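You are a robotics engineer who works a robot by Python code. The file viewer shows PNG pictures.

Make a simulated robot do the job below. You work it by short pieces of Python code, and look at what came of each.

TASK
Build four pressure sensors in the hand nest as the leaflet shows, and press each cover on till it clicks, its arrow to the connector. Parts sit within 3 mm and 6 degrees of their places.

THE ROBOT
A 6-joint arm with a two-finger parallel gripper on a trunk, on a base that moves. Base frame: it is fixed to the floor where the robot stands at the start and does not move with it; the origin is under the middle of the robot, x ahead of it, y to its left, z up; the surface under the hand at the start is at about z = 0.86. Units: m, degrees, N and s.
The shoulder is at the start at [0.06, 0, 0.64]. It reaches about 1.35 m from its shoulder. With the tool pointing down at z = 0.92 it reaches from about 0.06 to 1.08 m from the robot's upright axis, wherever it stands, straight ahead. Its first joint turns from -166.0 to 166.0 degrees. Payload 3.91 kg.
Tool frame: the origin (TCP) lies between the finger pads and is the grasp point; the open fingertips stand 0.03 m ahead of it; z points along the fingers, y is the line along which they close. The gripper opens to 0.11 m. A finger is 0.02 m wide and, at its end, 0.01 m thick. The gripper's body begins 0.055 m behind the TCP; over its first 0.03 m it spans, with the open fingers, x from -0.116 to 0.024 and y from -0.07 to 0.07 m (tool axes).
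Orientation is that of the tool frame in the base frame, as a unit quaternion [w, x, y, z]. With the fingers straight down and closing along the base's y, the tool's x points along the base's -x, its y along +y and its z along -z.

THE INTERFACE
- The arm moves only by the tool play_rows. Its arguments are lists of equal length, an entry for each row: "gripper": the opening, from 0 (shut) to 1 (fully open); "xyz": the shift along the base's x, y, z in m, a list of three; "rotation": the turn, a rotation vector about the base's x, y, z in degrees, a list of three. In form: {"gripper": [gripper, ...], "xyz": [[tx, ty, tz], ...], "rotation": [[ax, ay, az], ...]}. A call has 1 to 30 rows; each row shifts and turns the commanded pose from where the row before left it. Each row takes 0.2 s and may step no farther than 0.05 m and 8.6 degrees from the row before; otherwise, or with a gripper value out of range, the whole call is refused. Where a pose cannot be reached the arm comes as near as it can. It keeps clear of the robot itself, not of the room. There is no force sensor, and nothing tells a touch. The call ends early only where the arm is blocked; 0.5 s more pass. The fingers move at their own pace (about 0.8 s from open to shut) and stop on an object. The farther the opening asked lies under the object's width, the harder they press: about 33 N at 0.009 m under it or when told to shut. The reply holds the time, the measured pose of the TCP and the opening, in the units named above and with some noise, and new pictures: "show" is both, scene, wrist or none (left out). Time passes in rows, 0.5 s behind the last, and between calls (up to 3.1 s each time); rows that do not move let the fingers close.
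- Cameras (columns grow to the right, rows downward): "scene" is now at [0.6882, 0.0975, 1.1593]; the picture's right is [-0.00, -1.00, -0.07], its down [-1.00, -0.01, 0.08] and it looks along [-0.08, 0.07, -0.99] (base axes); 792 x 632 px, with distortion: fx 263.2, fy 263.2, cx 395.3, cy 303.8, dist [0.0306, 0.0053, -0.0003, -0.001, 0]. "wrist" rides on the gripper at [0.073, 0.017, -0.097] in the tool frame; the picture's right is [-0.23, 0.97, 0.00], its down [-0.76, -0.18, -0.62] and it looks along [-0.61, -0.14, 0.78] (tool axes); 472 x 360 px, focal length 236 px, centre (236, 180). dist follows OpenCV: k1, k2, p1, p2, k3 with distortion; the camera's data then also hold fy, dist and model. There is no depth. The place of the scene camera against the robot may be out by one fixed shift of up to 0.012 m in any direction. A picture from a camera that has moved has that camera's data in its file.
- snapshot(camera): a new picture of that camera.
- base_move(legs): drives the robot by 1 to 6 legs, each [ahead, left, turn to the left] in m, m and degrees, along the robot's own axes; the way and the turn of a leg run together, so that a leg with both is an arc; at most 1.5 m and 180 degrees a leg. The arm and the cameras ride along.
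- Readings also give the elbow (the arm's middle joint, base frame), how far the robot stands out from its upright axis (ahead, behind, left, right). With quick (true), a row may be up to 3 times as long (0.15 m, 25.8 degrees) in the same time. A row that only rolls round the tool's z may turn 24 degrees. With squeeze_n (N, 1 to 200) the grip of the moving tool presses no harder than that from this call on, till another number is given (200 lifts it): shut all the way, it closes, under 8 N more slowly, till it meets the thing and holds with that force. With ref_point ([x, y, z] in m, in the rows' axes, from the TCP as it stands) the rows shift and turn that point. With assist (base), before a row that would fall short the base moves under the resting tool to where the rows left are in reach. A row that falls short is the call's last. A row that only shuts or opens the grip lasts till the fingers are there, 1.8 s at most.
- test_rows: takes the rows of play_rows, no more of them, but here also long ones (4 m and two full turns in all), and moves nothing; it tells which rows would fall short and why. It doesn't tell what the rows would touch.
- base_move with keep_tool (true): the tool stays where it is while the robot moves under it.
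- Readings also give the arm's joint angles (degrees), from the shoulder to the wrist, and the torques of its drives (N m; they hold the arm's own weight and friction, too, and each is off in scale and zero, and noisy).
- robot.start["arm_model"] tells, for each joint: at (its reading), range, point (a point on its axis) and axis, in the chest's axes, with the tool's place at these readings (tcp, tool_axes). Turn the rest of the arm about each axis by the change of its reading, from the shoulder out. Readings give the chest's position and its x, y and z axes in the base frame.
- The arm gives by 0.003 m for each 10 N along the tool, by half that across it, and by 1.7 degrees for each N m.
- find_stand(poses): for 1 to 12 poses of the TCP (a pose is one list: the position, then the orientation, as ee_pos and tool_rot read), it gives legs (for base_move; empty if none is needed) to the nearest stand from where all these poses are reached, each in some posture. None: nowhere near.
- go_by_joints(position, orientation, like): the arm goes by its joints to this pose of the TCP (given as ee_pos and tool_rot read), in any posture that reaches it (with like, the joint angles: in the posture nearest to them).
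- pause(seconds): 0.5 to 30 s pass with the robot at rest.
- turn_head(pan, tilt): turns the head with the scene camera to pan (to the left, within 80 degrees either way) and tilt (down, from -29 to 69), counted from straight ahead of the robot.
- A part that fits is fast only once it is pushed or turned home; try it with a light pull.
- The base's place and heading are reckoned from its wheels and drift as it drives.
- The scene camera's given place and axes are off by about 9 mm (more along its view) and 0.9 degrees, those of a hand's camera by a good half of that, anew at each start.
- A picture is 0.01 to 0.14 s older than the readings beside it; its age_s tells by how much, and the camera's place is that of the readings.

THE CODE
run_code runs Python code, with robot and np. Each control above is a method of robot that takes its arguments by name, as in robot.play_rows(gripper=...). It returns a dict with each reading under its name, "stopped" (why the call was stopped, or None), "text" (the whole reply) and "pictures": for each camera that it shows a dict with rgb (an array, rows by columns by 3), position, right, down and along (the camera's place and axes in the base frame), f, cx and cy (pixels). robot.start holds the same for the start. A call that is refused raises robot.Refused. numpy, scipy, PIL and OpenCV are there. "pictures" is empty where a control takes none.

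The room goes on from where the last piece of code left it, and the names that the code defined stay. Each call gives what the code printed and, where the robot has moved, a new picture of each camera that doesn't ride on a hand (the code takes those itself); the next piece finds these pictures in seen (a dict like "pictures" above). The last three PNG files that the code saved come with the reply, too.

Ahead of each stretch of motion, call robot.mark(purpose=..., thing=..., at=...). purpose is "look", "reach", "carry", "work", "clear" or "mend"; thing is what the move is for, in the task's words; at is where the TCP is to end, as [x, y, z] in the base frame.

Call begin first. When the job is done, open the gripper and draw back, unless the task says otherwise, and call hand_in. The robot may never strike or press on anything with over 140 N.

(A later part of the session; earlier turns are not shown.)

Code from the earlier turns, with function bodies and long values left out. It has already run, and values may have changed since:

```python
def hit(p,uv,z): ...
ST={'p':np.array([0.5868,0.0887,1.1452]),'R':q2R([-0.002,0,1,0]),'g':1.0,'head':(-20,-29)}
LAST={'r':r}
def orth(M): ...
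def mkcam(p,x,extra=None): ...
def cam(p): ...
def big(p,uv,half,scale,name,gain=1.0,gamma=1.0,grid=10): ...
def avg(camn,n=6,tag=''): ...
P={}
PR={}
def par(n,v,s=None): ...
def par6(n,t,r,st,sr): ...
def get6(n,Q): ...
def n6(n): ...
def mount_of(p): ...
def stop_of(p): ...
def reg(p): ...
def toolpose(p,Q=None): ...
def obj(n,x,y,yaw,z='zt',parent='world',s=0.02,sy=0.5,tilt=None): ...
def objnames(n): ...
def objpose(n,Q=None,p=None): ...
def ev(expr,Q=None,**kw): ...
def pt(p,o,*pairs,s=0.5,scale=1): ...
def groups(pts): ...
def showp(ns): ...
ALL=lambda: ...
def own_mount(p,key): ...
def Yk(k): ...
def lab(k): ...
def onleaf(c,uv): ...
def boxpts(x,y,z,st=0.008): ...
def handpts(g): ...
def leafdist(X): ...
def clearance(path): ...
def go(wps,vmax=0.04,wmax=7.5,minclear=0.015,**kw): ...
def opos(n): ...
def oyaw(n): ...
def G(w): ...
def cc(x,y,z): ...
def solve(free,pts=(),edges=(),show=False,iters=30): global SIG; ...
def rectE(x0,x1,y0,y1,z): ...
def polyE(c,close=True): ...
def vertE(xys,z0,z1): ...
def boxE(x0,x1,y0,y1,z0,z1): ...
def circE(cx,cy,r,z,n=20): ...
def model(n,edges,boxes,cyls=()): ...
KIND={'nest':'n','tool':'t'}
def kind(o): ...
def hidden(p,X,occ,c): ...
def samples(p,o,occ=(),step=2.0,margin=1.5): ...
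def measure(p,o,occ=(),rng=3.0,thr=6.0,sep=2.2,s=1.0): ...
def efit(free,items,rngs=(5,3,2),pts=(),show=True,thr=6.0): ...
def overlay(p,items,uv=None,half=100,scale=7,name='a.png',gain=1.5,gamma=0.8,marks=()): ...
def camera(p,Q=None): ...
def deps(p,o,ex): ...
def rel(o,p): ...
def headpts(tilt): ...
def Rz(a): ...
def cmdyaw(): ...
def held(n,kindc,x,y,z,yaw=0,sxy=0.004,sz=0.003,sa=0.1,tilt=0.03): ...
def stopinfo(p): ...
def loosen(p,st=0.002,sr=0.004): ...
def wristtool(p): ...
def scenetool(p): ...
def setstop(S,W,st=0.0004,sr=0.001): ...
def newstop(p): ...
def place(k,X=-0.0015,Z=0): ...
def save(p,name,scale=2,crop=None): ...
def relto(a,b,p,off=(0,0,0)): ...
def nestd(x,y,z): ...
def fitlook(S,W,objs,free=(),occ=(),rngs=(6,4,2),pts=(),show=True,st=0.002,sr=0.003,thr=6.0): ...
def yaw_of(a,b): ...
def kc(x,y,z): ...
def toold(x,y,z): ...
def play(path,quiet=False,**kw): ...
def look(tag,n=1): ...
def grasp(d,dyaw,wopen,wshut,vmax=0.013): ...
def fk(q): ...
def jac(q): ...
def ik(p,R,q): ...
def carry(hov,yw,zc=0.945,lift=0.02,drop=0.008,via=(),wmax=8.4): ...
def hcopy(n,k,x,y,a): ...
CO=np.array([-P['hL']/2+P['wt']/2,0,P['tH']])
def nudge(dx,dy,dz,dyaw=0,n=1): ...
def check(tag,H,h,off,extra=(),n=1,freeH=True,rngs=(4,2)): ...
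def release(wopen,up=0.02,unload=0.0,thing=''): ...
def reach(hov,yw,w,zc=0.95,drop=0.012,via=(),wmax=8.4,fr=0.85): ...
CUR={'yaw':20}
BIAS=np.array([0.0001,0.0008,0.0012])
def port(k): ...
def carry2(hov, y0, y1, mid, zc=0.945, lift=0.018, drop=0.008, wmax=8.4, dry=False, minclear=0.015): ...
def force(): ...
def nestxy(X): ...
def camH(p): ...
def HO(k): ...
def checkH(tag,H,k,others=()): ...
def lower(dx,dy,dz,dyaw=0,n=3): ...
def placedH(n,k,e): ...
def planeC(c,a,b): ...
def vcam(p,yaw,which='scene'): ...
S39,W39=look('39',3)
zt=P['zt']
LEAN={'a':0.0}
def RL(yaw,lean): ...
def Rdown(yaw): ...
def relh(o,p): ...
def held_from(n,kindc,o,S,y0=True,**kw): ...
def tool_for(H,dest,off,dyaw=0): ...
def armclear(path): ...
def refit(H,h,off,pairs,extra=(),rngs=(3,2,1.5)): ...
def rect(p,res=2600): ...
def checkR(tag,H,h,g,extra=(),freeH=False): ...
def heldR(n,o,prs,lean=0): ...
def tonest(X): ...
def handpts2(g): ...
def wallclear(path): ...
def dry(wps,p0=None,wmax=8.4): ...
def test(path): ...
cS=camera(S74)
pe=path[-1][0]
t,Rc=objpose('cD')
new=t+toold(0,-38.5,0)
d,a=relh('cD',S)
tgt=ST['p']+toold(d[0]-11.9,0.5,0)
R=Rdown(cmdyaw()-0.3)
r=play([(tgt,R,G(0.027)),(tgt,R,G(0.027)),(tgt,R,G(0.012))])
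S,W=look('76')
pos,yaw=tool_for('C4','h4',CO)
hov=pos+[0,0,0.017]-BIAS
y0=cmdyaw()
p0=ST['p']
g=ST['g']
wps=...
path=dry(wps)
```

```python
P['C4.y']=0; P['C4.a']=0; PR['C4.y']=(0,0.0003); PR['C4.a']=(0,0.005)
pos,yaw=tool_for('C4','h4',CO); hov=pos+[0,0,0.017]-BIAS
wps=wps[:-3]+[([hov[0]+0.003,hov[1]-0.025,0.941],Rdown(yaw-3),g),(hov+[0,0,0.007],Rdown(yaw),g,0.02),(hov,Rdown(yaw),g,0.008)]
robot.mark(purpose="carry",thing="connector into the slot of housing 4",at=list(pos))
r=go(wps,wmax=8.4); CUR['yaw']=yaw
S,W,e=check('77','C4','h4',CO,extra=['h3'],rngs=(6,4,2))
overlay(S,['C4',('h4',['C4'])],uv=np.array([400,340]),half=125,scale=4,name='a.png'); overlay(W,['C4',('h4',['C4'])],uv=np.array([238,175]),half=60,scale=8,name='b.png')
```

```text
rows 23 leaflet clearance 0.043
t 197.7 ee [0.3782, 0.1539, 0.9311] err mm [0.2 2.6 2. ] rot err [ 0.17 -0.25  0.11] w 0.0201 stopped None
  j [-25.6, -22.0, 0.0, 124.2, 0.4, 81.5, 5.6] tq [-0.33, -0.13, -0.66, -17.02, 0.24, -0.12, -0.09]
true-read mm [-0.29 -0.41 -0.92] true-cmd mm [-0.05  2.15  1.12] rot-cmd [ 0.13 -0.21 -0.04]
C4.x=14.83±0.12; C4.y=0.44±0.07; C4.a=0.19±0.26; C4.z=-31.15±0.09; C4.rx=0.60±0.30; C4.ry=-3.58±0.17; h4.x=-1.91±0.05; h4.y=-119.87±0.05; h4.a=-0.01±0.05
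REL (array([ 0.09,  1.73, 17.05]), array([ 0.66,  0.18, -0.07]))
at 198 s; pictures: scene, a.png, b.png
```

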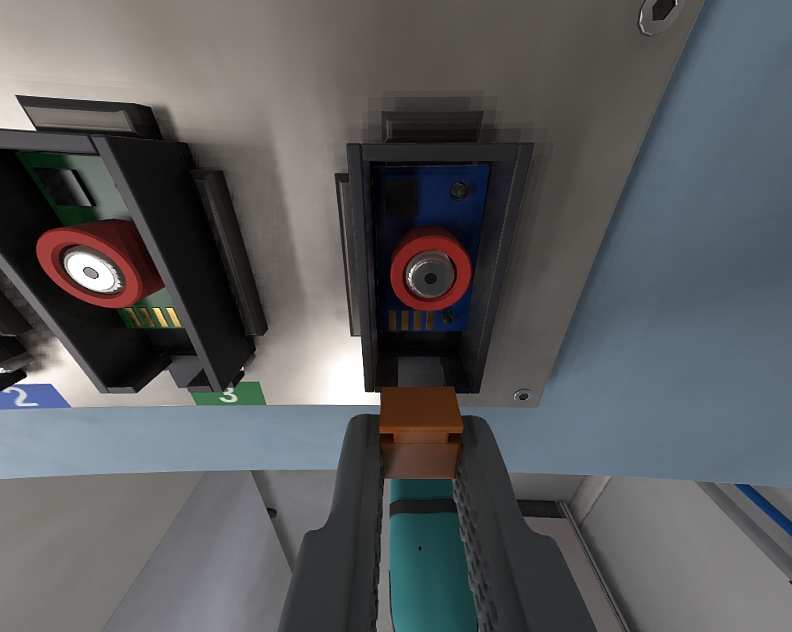

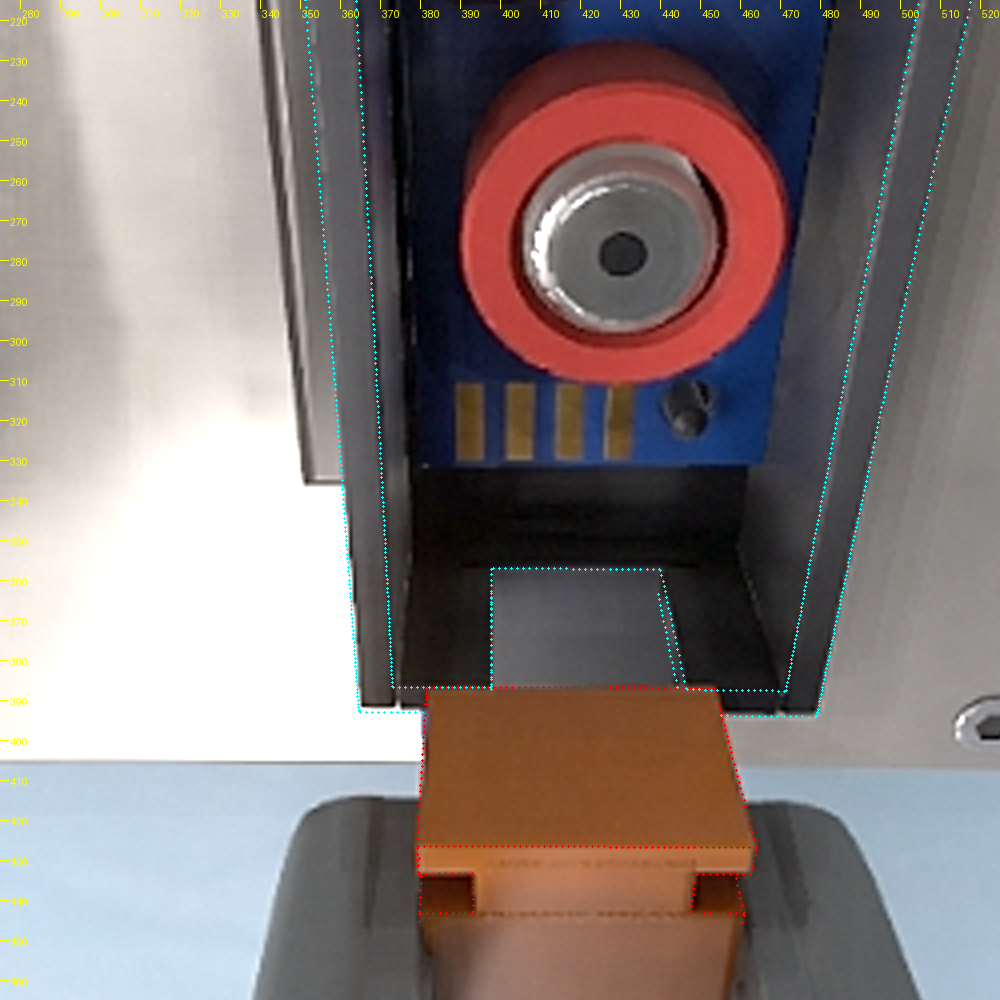

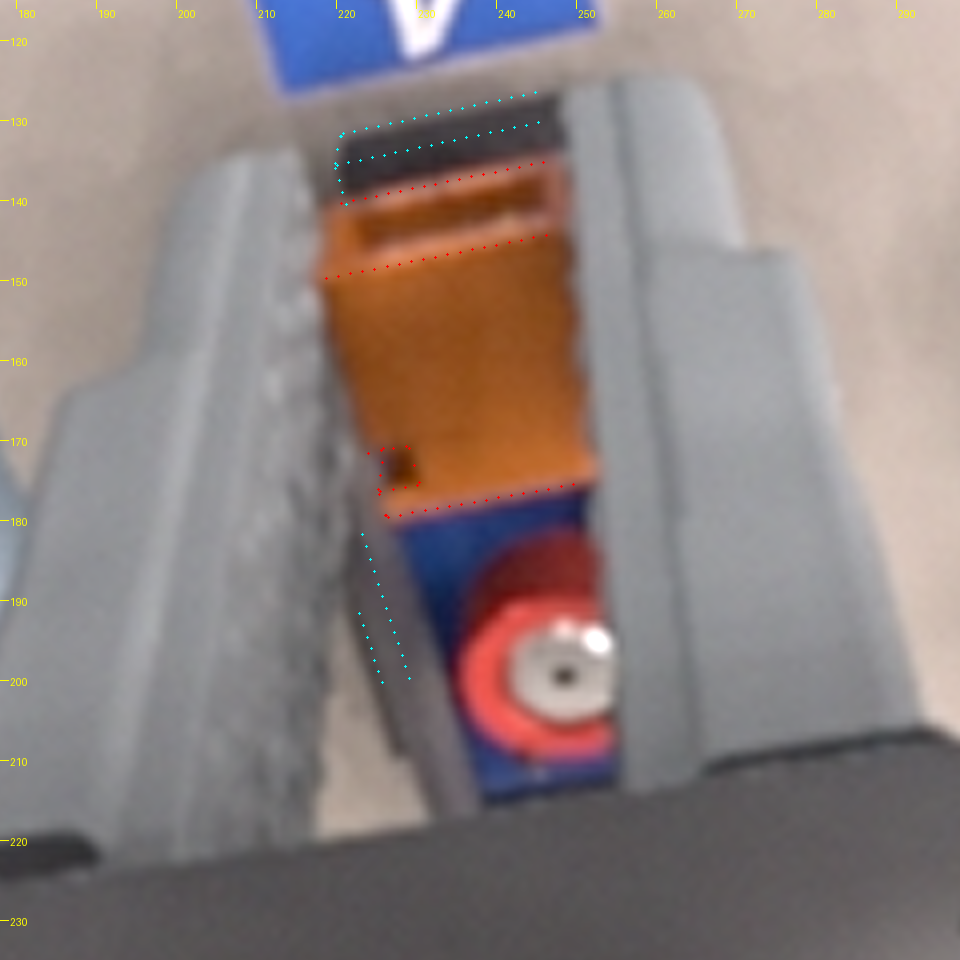

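```python
r=lower(-0.05,-1.45,-1.6,0,n=2)
S,W,e=check('78','C4','h4',CO,extra=['h3'],rngs=(4,2))
```

```text
t 198.4 ee [0.3784, 0.151, 0.9289] err mm [-0.   1.   1.4] rot err [ 0.17 -0.25  0.11] w 0.0201 stopped None
  j [-25.3, -22.0, 0.0, 124.4, 0.4, 81.3, 5.2] tq [-0.64, -0.14, -0.95, -17.07, 0.24, -0.1, -0.04]
true-read mm [ 0.67  0.38 -0.55] true-cmd mm [0.66 1.42 0.9 ] rot-cmd [ 0.06 -0.12  0.07]
C4.x=14.80±0.12; C4.y=0.39±0.06; C4.a=0.21±0.26; C4.z=-31.16±0.09; C4.rx=0.47±0.30; C4.ry=-3.59±0.16; h4.x=-1.54±0.08; h4.y=-119.79±0.06; h4.a=0.12±0.06
REL (array([-1.000e-02, -7.100e-01,  1.519e+01]), array([ 0.5 ,  0.28, -0.07]))
at 198 s; pictures: scene
```

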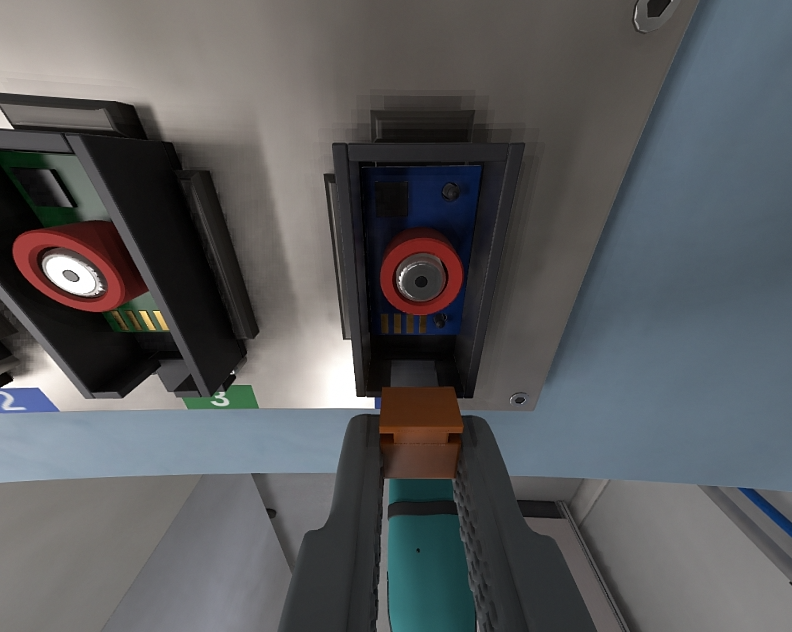

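```python
r=lower(0,0.55,-0.5,0,n=1)
S,W,e=check('79','C4','h4',CO,extra=['h3'],rngs=(4,2))
```

```text
t 198.8 ee [0.3782, 0.1518, 0.9299] err mm [-0.   1.3  2.9] rot err [ 0.17 -0.25  0.11] w 0.0201 stopped None
  j [-25.4, -22.0, 0.0, 124.4, 0.3, 81.3, 5.4] tq [-1.14, 0.19, -0.79, -17.84, 0.21, -0.11, 0.07]
true-read mm [ 0.6   0.2  -1.57] true-cmd mm [0.58 1.52 1.37] rot-cmd [ 0.04 -0.15  0.07]
C4.x=14.76±0.12; C4.y=0.39±0.06; C4.a=0.21±0.26; C4.z=-31.20±0.09; C4.rx=0.58±0.29; C4.ry=-3.53±0.17; h4.x=-1.55±0.08; h4.y=-119.80±0.06; h4.a=0.11±0.06
REL (array([-0.06, -0.04, 15.13]), array([ 0.59,  0.31, -0.06]))
at 199 s; pictures: scene
```

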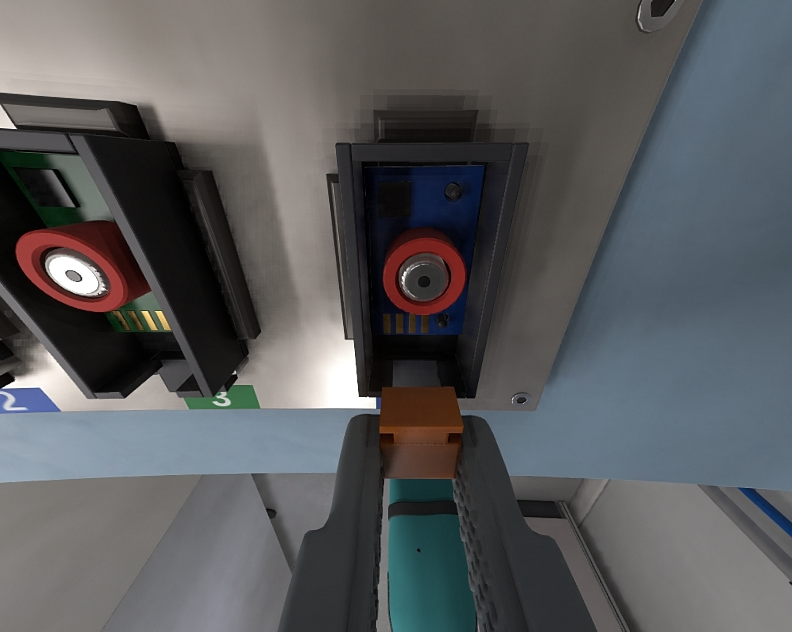

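```python
TQ0=np.array(LAST['r']['joint torques'])
r=lower(0,0,-4.0,0,n=3)
S,W,e=check('80','C4','h4',CO,extra=['h3'],rngs=(4,2))
overlay(S,['C4',('h4',['C4'])],uv=np.array([420,400]),half=70,scale=7,name='a.png')
```

```text
t 199.9 ee [0.3769, 0.1519, 0.9246] err mm [-1.3  1.4  1.6] rot err [ 0.17 -0.25  0.11] w 0.0201 stopped None
  j [-25.4, -21.9, 0.0, 124.8, 0.3, 80.8, 5.4] tq [-0.67, -0.11, -0.4, -17.19, 0.19, -0.16, -0.01]
true-read mm [ 1.76  0.35 -0.97] true-cmd mm [0.44 1.77 0.68] rot-cmd [ 0.01 -0.18  0.07]
C4.x=14.88±0.12; C4.y=0.40±0.06; C4.a=0.20±0.26; C4.z=-31.16±0.09; C4.rx=0.63±0.29; C4.ry=-3.78±0.16; h4.x=-1.62±0.08; h4.y=-119.83±0.06; h4.a=0.19±0.06
REL (array([ 0.09,  0.3 , 10.47]), array([ 0.59,  0.05, -0.15]))
at 200 s; pictures: scene, a.png
```

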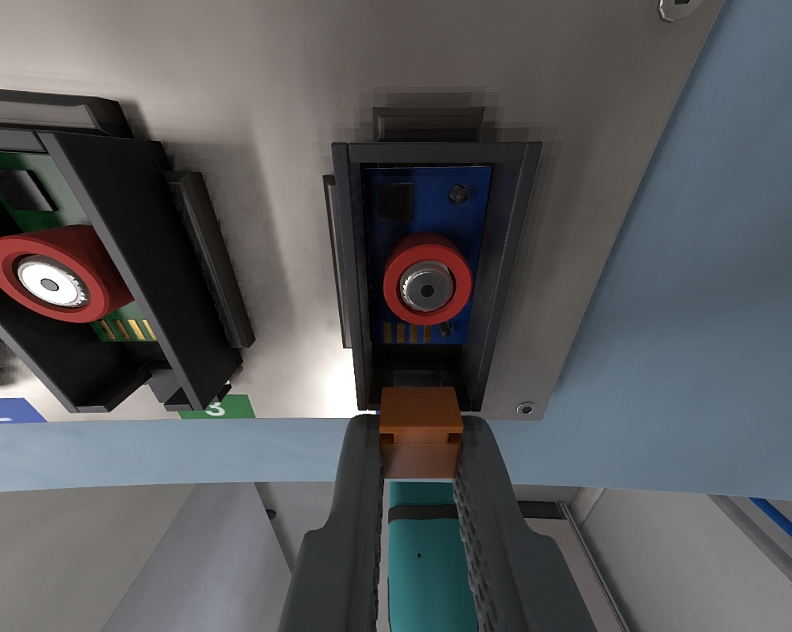

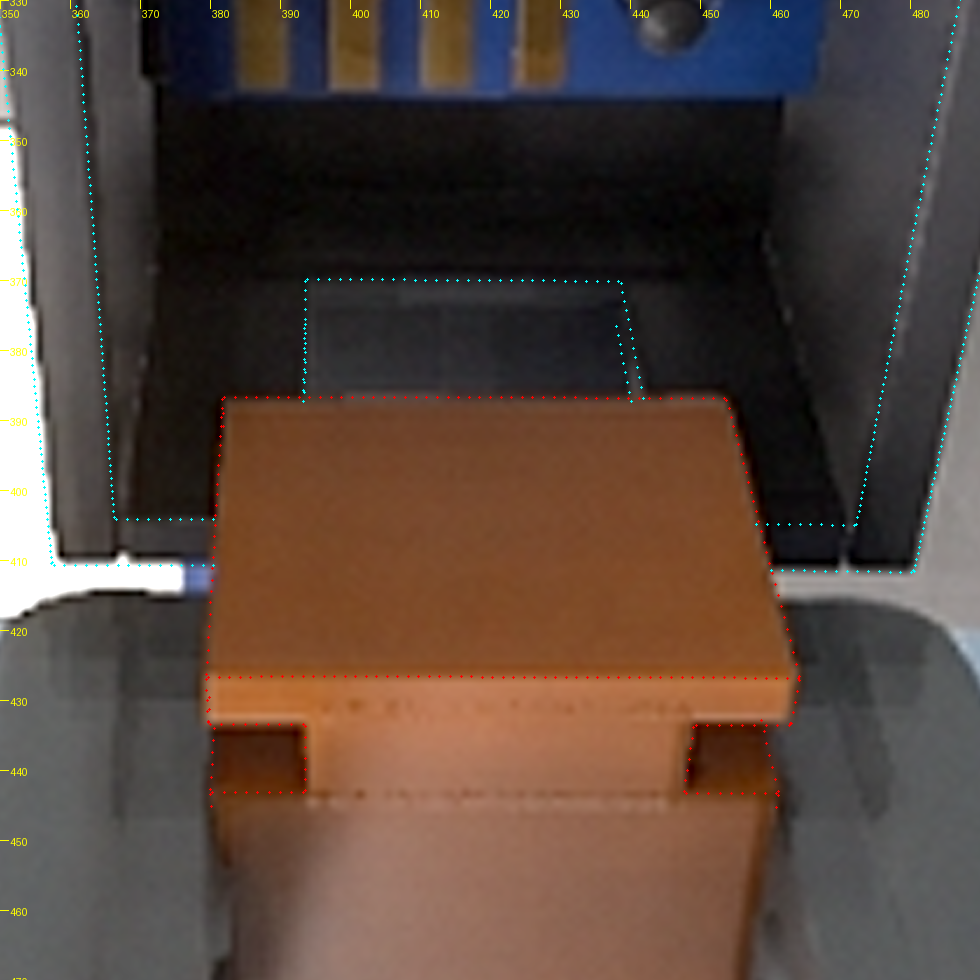

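```python
r=lower(0,-0.1,-(e[0][2]+1.0),0,n=4)
S,W,e=check('81','C4','h4',CO,extra=['h3'],rngs=(4,2)); print(force())
overlay(S,['C4',('h4',['C4'])],uv=np.array([420,410]),half=80,scale=6,name='a.png')
```

```text
t 201.1 ee [0.3782, 0.1519, 0.9139] err mm [-0.1  1.5  2.4] rot err [ 0.17 -0.25  0.11] w 0.0201 stopped None
  j [-25.4, -21.8, 0.0, 125.8, 0.3, 79.7, 5.4] tq [-0.15, 0.55, -0.61, -15.11, 0.15, -0.17, -0.01]
true-read mm [0.6  0.45 0.04] true-cmd mm [0.55 1.97 2.46] rot-cmd [-0.04 -0.07  0.25]
C4.x=14.95±0.12; C4.y=0.39±0.06; C4.a=0.19±0.26; C4.z=-31.13±0.09; C4.rx=0.58±0.29; C4.ry=-3.78±0.16; h4.x=-1.35±0.08; h4.y=-119.63±0.06; h4.a=0.49±0.06
REL (array([-0.  ,  0.35,  0.79]), array([ 0.53,  0.16, -0.28]))
3.894249315269801
at 201 s; pictures: scene, a.png
```

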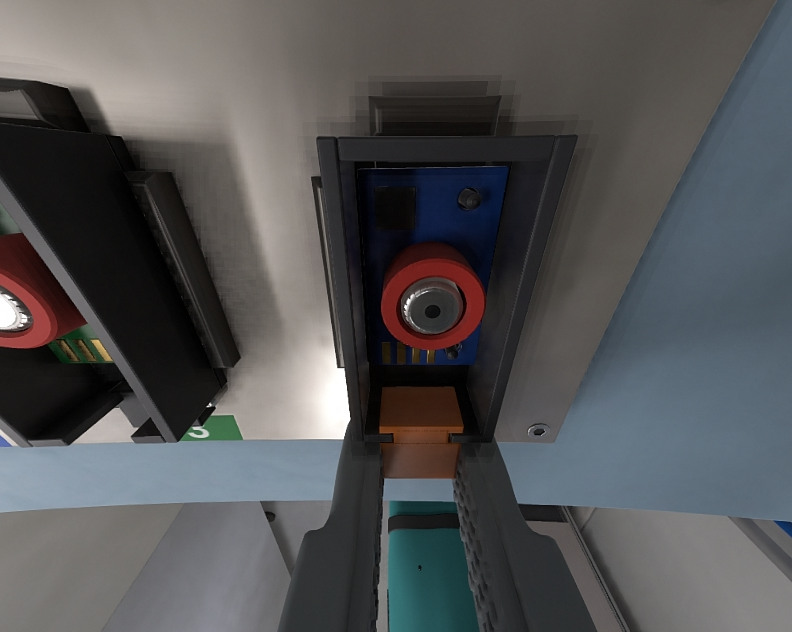

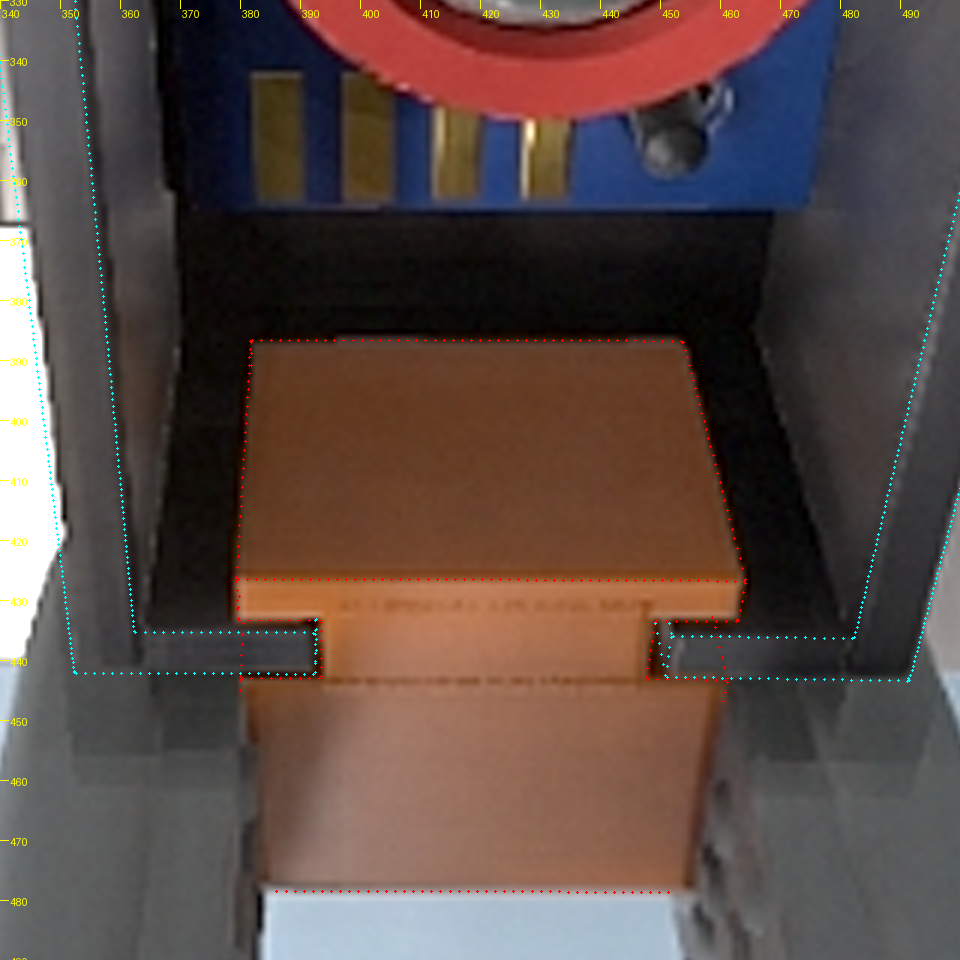

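```python
KIND['c4']='c'; obj('c4',CO[0],0.0002,0,z=(CO[2]+0.0007,0.001),parent='h4',s=0.001,sy=0.02)
print(opos('cC'),oyaw('cC'),opos('cB'),oyaw('cB'))
yw=oyaw('cC'); g=G(0.034)
hov=opos('cC')+Rz(yw).apply([-0.0134,0,0.056])-BIAS
p0=ST['p']+[0,0,0.0012+0.02]; y0=cmdyaw()
wps=[(p0+[0.002,-0.008,0.006],RL(y0-4,4),G(0.027)),([0.46,0.01,0.942],RL(-20,2.5),g),([0.59,-0.115,0.935],RL(-60,1),g),([hov[0]-0.025,hov[1]-0.003,0.924],RL(yw+3,0),g),(hov+[-0.003,0,0.004],RL(yw,0),g,0.025),(hov,RL(yw,0),g,0.012)]
path=dry(wps,p0); assert clearance(path)>0.025
release(0.027,up=0.02,unload=0.0012,thing='connector in housing 4')
robot.mark(purpose="reach",thing="connector for place 3",at=[hov[0],hov[1],zt+0.033])
r=go(wps,wmax=8.4); CUR['yaw']=yw; LEAN['a']=0
S,W=look('82')
fitlook(S,W,['cC'],['cC'],['cC'],rngs=(8,5,3,2))
print(relh('cC',S))
overlay(S,['cC'],half=70,scale=6,name='a.png'); overlay(W,['cC'],half=50,scale=8,name='b.png')
```

```text
[ 0.71218815 -0.14886645  0.85981043] -87.44473052078064 [ 0.58323592 -0.08071659  0.85981043] 164.6831896136647
15 rows; leaflet [94, 91, 92, 95, 101, 102, 102, 104, 108, 114, 106, 85, 66, 42, 36]
arm 0.184 wall 0.228
rows 15 leaflet clearance 0.036
t 206.5 ee [0.7106, -0.1357, 0.9159] err mm [-0.9  0.6  1.3] rot err [ 0.08  0.08 -0.12] w 0.0339 stopped None
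  j [11.8, 7.3, 0.0, 97.8, 0.0, 74.9, 75.8] tq [-1.6, -33.03, -1.12, -17.38, 0.14, -0.04, 0.0]
   S82 cC edges 172 rms 0.17 med 0.11
   W82 cC edges 72 rms 0.87 med 0.48
true-read mm [ 0.35 -0.11  0.08] true-cmd mm [-0.54  0.47  1.37] rot-cmd [ 0.06  0.14 -0.13]
(array([ 12.34,  -0.35, -56.17]), np.float64(-0.23))
at 207 s; pictures: scene, a.png, b.png
```

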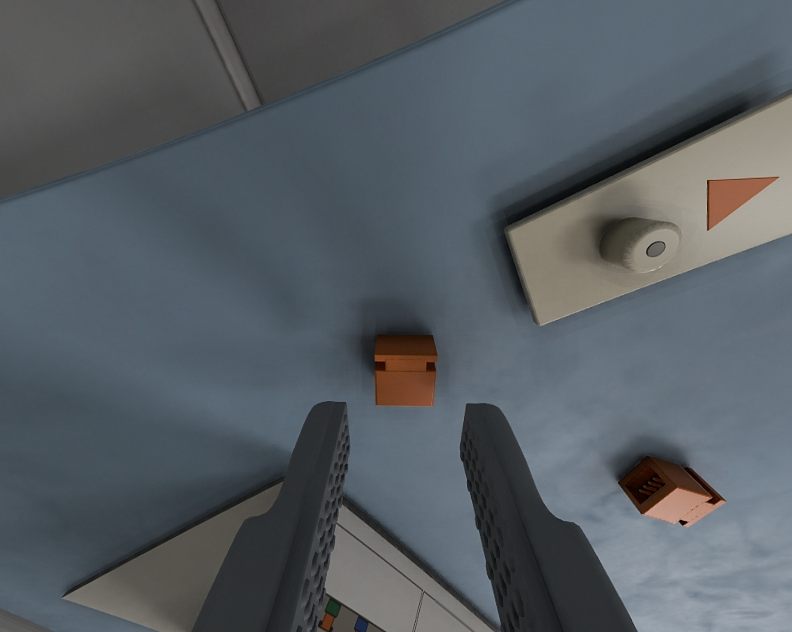

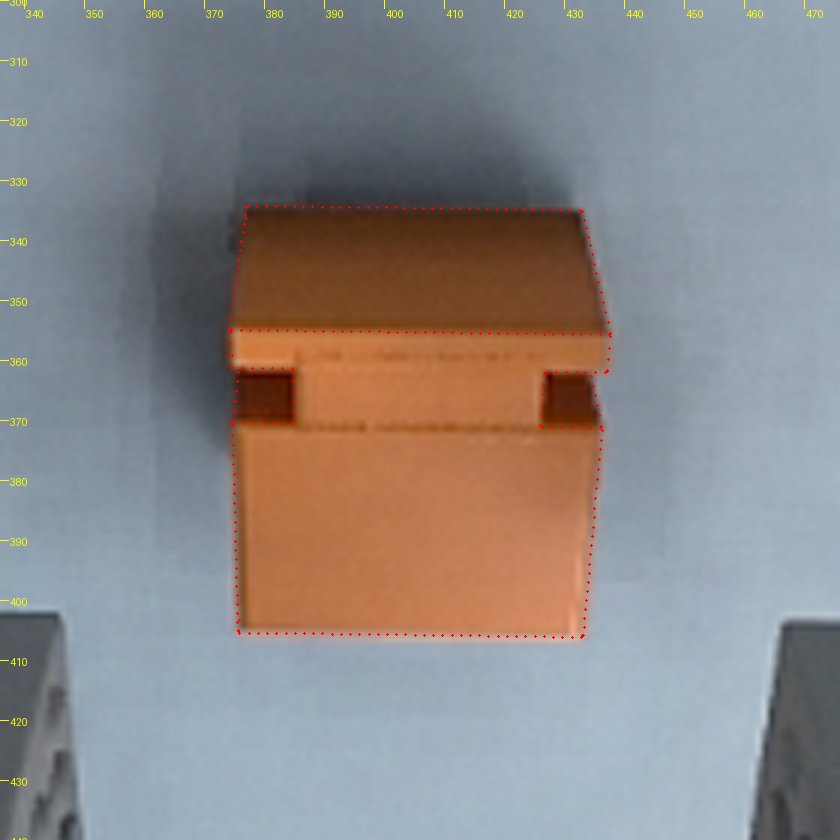

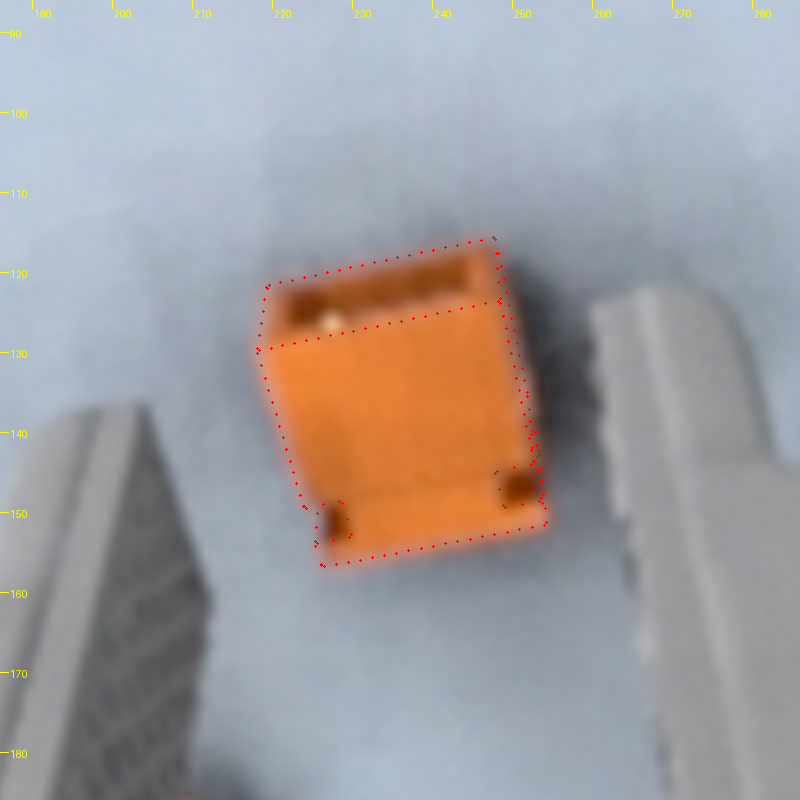

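```python
d,a=relh('cC',S)
r=grasp(((d[0]-13.6)*0.8,d[1]*0.6,d[2]+33.5),a,0.030,0.012)
assert 0.018<r['width']<0.022
S,W=look('83')
held_from('C3','c','cC',S); P['C3.y']=0; P['C3.a']=0; PR['C3.a']=(0,0.005); PR['C3.y']=(0,0.0005)
fitlook(S,W,['C3'],['C3'],['C3'],rngs=(7,4,2)); showp(objnames('C3'))
overlay(S,['C3'],half=70,scale=6,name='c.png')
pos,yaw=tool_for('C3','h3',CO); print(pos,yaw)
hov=pos+[0,0,0.0175]-BIAS-[0,0.0008,0]; y0=cmdyaw(); p0=ST['p']; g=ST['g']
wps=[(p0+[0,0,0.016],ST['R'],g,0.02),(p0+[-0.03,0.004,0.034],Rdown(y0+4),g),([0.58,-0.09,0.94],Rdown(-58),g),([0.44,0.04,0.946],Rdown(-18),g),([hov[0]+0.008,hov[1]-0.04,0.945],Rdown(yaw-4),g),(hov+[0,0,0.009],Rdown(yaw),g,0.02),(hov,Rdown(yaw),g,0.008)]
path=dry(wps)
robot.mark(purpose="carry",thing="connector into the slot of housing 3",at=list(pos))
r=go(wps,wmax=8.4,minclear=0.02); CUR['yaw']=yaw
S,W,e=check('84','C3','h3',CO,extra=['h2','h4'],rngs=(6,4,2))
overlay(S,['C3',('h3',['C3'])],uv=np.array([410,380]),half=100,scale=5,name='a.png'); overlay(W,['C3',('h3',['C3'])],uv=np.array([238,165]),half=50,scale=8,name='b.png')
```

```text
t 208.2 ee [0.7098, -0.1339, 0.8944] err mm [-1.4  1.4  2.5] rot err [-0.4  -0.09  0.11] w 0.0197 stopped None
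  j [11.6, 7.5, 0.0, 99.9, -0.3, 72.1, 76.1] tq [-1.18, -31.25, -1.02, -16.02, 0.18, -0.01, 0.0]
   S83 C3 edges 163 rms 0.41 med 0.17
   W83 C3 edges 40 rms 0.49 med 0.28
true-read mm [-0.02 -0.69 -0.79] true-cmd mm [-1.45  0.69  1.67] rot-cmd [-0.35 -0.1   0.06]
C3.x=14.60±0.12; C3.y=-0.10±0.07; C3.a=-0.09±0.26; C3.z=-33.47±0.10; C3.rx=0.07±0.34; C3.ry=-0.49±0.20
[0.34902441 0.22656784 0.914544  ] 20.11438665791106
18 rows; leaflet [29, 56, 85, 101, 107, 105, 102, 101, 102, 105, 99, 95, 93, 106, 109, 106, 103, 101]
arm 0.177 wall 0.228
rows 18 leaflet clearance 0.029
t 212.9 ee [0.3489, 0.2271, 0.9345] err mm [-0.   2.1  3.7] rot err [ 0.02 -0.11  0.03] w 0.0197 stopped None
  j [-38.2, -22.1, 0.0, 124.0, -0.1, 77.9, 18.1] tq [-0.98, -1.19, -0.76, -16.95, 0.21, -0.13, 0.0]
true-read mm [-0.38 -0.97 -2.06] true-cmd mm [-0.41  1.16  1.6 ] rot-cmd [ 0.1  -0.1   0.07]
C3.x=14.47±0.12; C3.y=-0.02±0.06; C3.a=-0.02±0.26; C3.z=-33.41±0.09; C3.rx=-0.03±0.30; C3.ry=-0.06±0.18; h3.x=-1.47±0.04; h3.y=-40.20±0.04; h3.a=0.04±0.04
REL (array([-1.12,  0.02, 17.99]), array([ 0.02, -0.19, -0.03]))
at 213 s; pictures: scene, c.png, a.png, b.png
```

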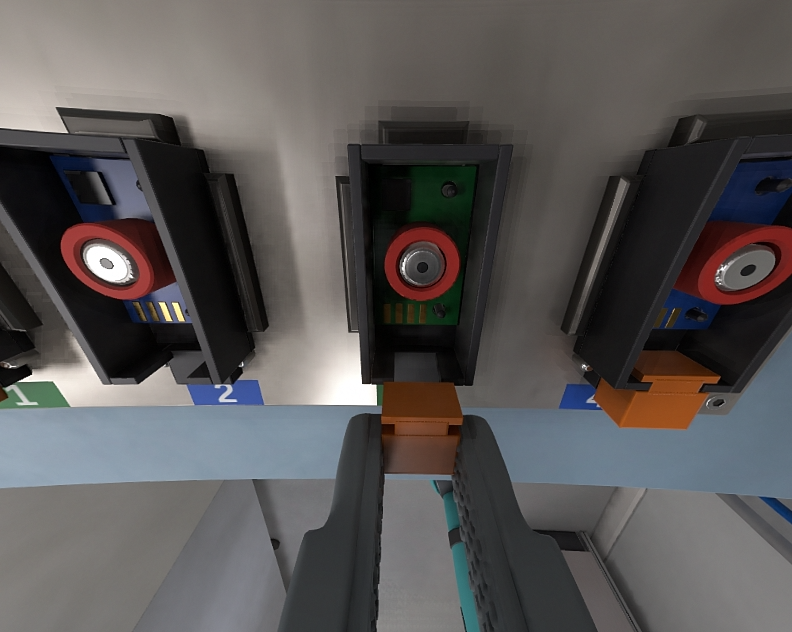

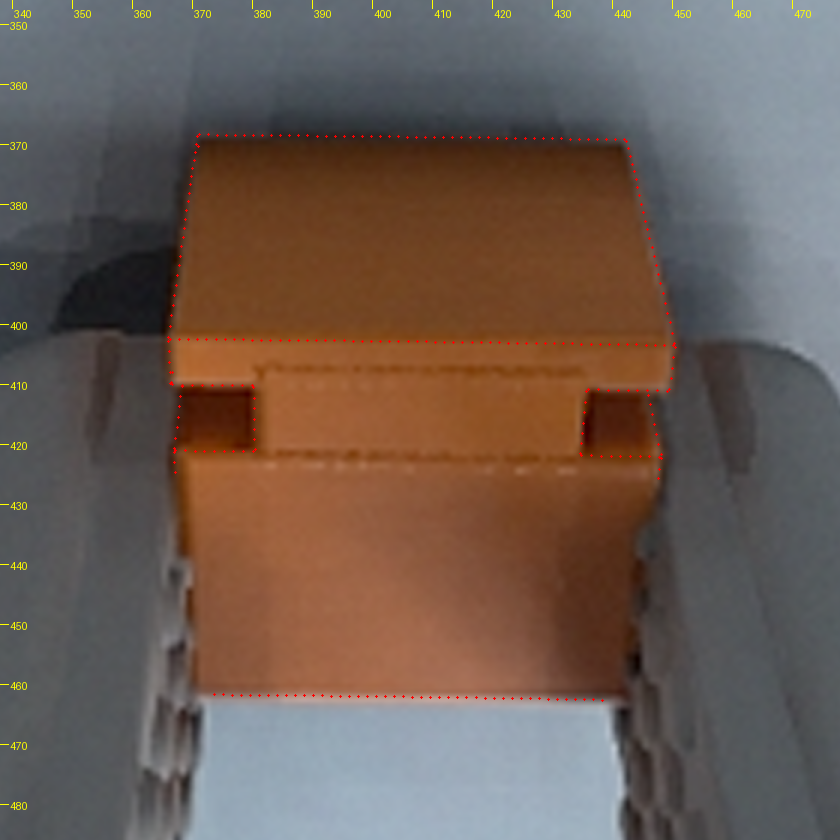

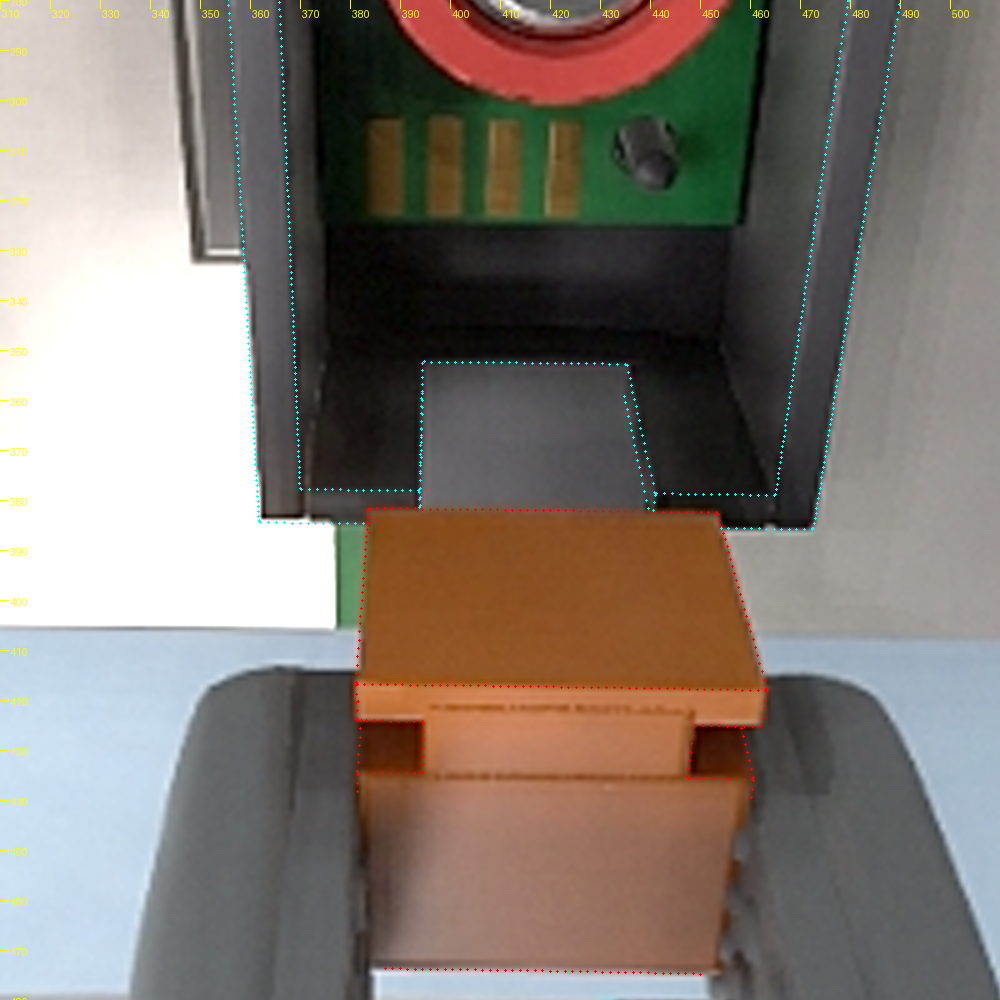

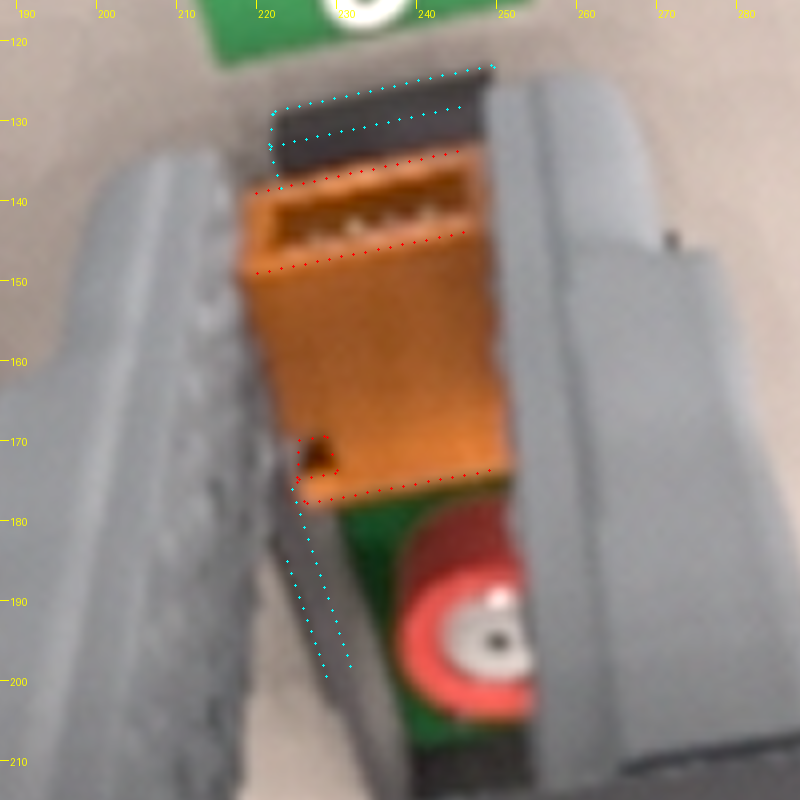

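```python
r=lower(0.85,0,-2.4,0,n=2)
S,W,e=check('85','C3','h3',CO,extra=['h2','h4'],rngs=(4,2))
if abs(e[0][0])<0.35 and abs(e[0][1])<0.35:
    TQ0=np.array(LAST['r']['joint torques'])
    r=lower(-e[0][0]*0.5,-e[0][1]*0.5,-(e[0][2]-11.3),0,n=3)
    S,W,e=check('86','C3','h3',CO,extra=['h2','h4'],rngs=(4,2))
overlay(S,['C3',('h3',['C3'])],uv=np.array([420,400]),half=70,scale=7,name='a.png')
```

```text
t 213.5 ee [0.349, 0.2258, 0.9315] err mm [-0.7  0.5  3.1] rot err [ 0.02 -0.11  0.03] w 0.0197 stopped None
  j [-38.2, -22.1, 0.0, 124.2, -0.1, 77.7, 18.0] tq [-0.81, 0.32, -0.62, -16.54, 0.1, -0.21, 0.02]
true-read mm [-0.31  0.01 -0.94] true-cmd mm [-1.03  0.55  2.12] rot-cmd [ 0.05 -0.09  0.09]
C3.x=14.47±0.12; C3.y=-0.03±0.06; C3.a=0.00±0.26; C3.z=-33.41±0.09; C3.rx=-0.04±0.30; C3.ry=-0.04±0.18; h3.x=-1.40±0.04; h3.y=-40.18±0.04; h3.a=0.05±0.04
REL (array([-1.15, -0.38, 16.1 ]), array([-0.02, -0.14,  0.  ]))
at 213 s; pictures: scene, a.png
```

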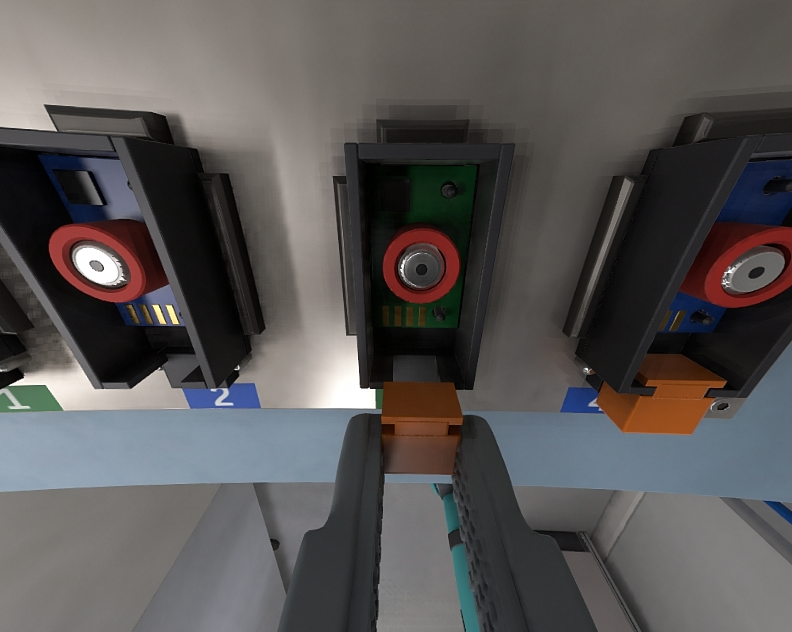

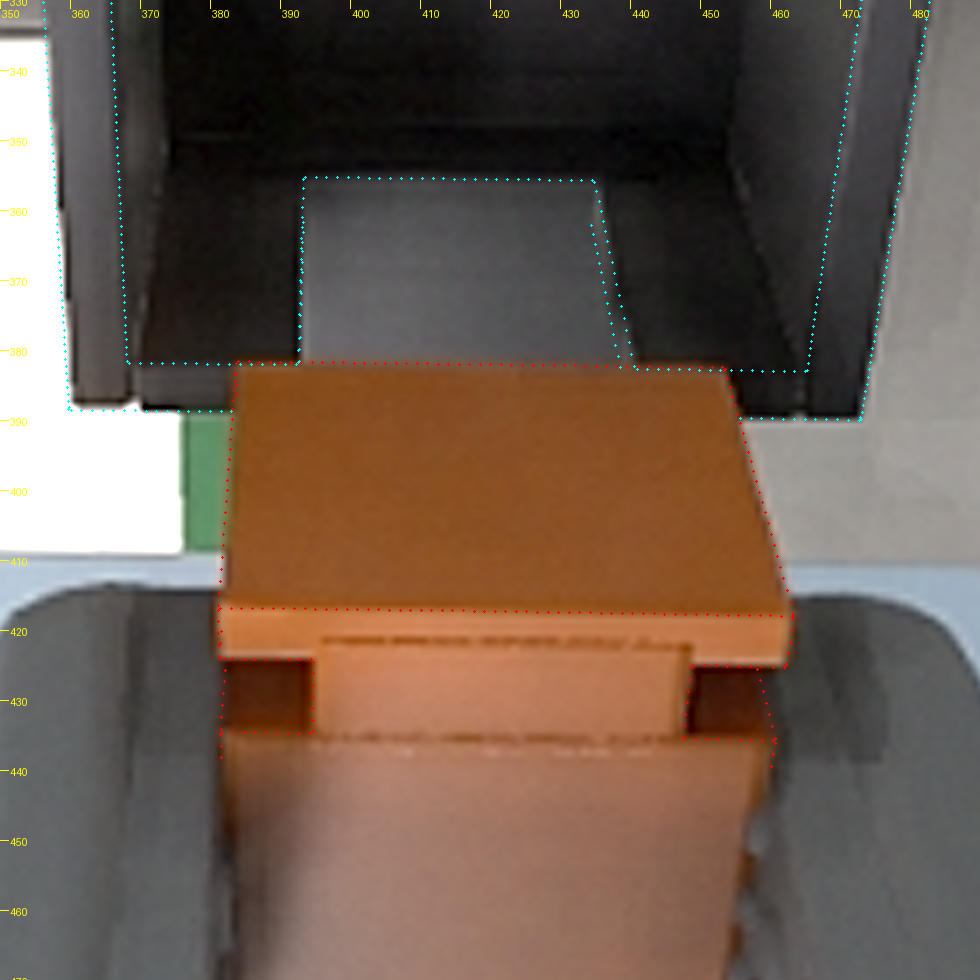

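```python
r=lower(0.55,0.3,-0.7,0,n=1)
S,W,e=check('86','C3','h3',CO,extra=['h2','h4'],rngs=(4,2))
```

```text
t 213.9 ee [0.3492, 0.226, 0.9307] err mm [-0.9  0.3  3. ] rot err [ 0.02 -0.11  0.03] w 0.0197 stopped None
  j [-38.1, -21.9, 0.0, 124.2, -0.1, 77.6, 17.9] tq [-0.63, -0.16, -0.74, -16.65, -0.01, -0.22, -0.03]
true-read mm [ 0.59 -0.01 -1.21] true-cmd mm [-0.34  0.26  1.74] rot-cmd [ 0.05 -0.06  0.09]
C3.x=14.51±0.12; C3.y=-0.02±0.06; C3.a=-0.00±0.26; C3.z=-33.38±0.09; C3.rx=-0.02±0.30; C3.ry=-0.08±0.18; h3.x=-1.45±0.04; h3.y=-40.18±0.04; h3.a=0.06±0.04
REL (array([ 0.02, -0.58, 15.05]), array([ 0.01, -0.15, -0.01]))
at 214 s; pictures: scene
```

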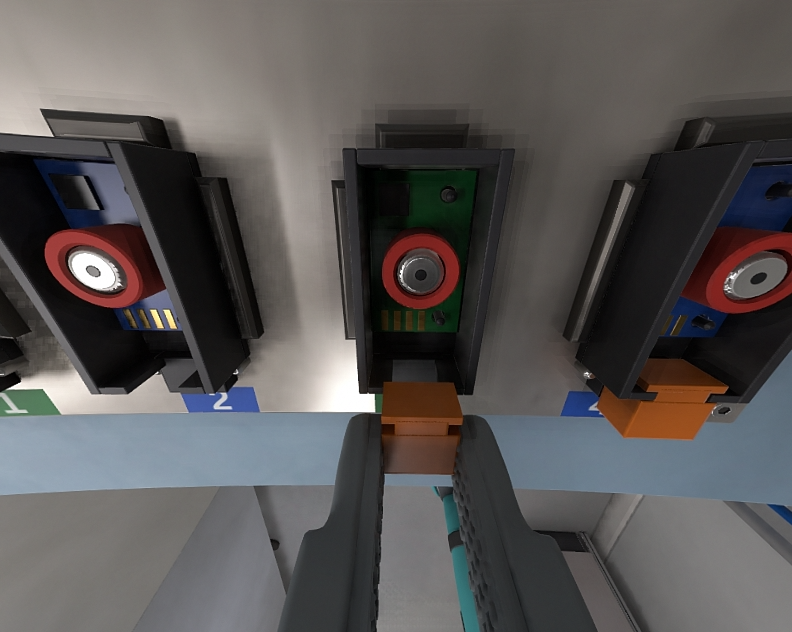

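```python
r=lower(0,0.4,-0.2,0,n=1)
S,W,e=check('87','C3','h3',CO,extra=['h2','h4'],rngs=(4,2))
if abs(e[0][0])<0.35 and abs(e[0][1])<0.35:
    TQ0=np.array(LAST['r']['joint torques'])
    r=lower(-e[0][0]*0.5,-e[0][1]*0.5,-(e[0][2]-11.3),0,n=3)
    S,W,e=check('88','C3','h3',CO,extra=['h2','h4'],rngs=(4,2))
overlay(S,['C3',('h3',['C3'])],uv=np.array([420,400]),half=70,scale=7,name='a.png')
```

```text
t 214.4 ee [0.3494, 0.227, 0.9292] err mm [-0.6  0.9  1.7] rot err [ 0.02 -0.11  0.03] w 0.0197 stopped None
  j [-38.2, -21.9, 0.0, 124.2, -0.1, 77.6, 18.1] tq [-1.32, -0.01, -1.17, -17.56, 0.13, -0.18, -0.02]
true-read mm [ 0.12 -0.35  0.2 ] true-cmd mm [-0.48  0.54  1.86] rot-cmd [ 0.06 -0.12  0.08]
C3.x=14.50±0.12; C3.y=-0.03±0.06; C3.a=0.00±0.26; C3.z=-33.40±0.09; C3.rx=-0.05±0.30; C3.ry=-0.07±0.18; h3.x=-1.42±0.04; h3.y=-40.19±0.04; h3.a=0.03±0.04
REL (array([-0.02,  0.11, 14.97]), array([-0.03, -0.2 ,  0.01]))
t 215.3 ee [0.3502, 0.2267, 0.9262] err mm [0.2 0.6 2.3] rot err [ 0.02 -0.11  0.03] w 0.0197 stopped None
  j [-38.1, -21.9, 0.0, 124.6, -0.1, 77.1, 18.0] tq [-1.05, -0.08, -0.5, -17.33, 0.13, -0.24, 0.01]
true-read mm [-0.37 -0.33 -0.65] true-cmd mm [-0.2   0.31  1.68] rot-cmd [ 0.04 -0.1   0.08]
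C3.x=14.53±0.11; C3.y=-0.03±0.06; C3.a=0.02±0.26; C3.z=-33.37±0.09; C3.rx=-0.05±0.30; C3.ry=-0.07±0.18; h3.x=-1.63±0.04; h3.y=-40.17±0.04; h3.a=0.03±0.04
REL (array([ 0.41, -0.29, 11.14]), array([-0.04, -0.18,  0.03]))
at 215 s; pictures: scene, a.png
```

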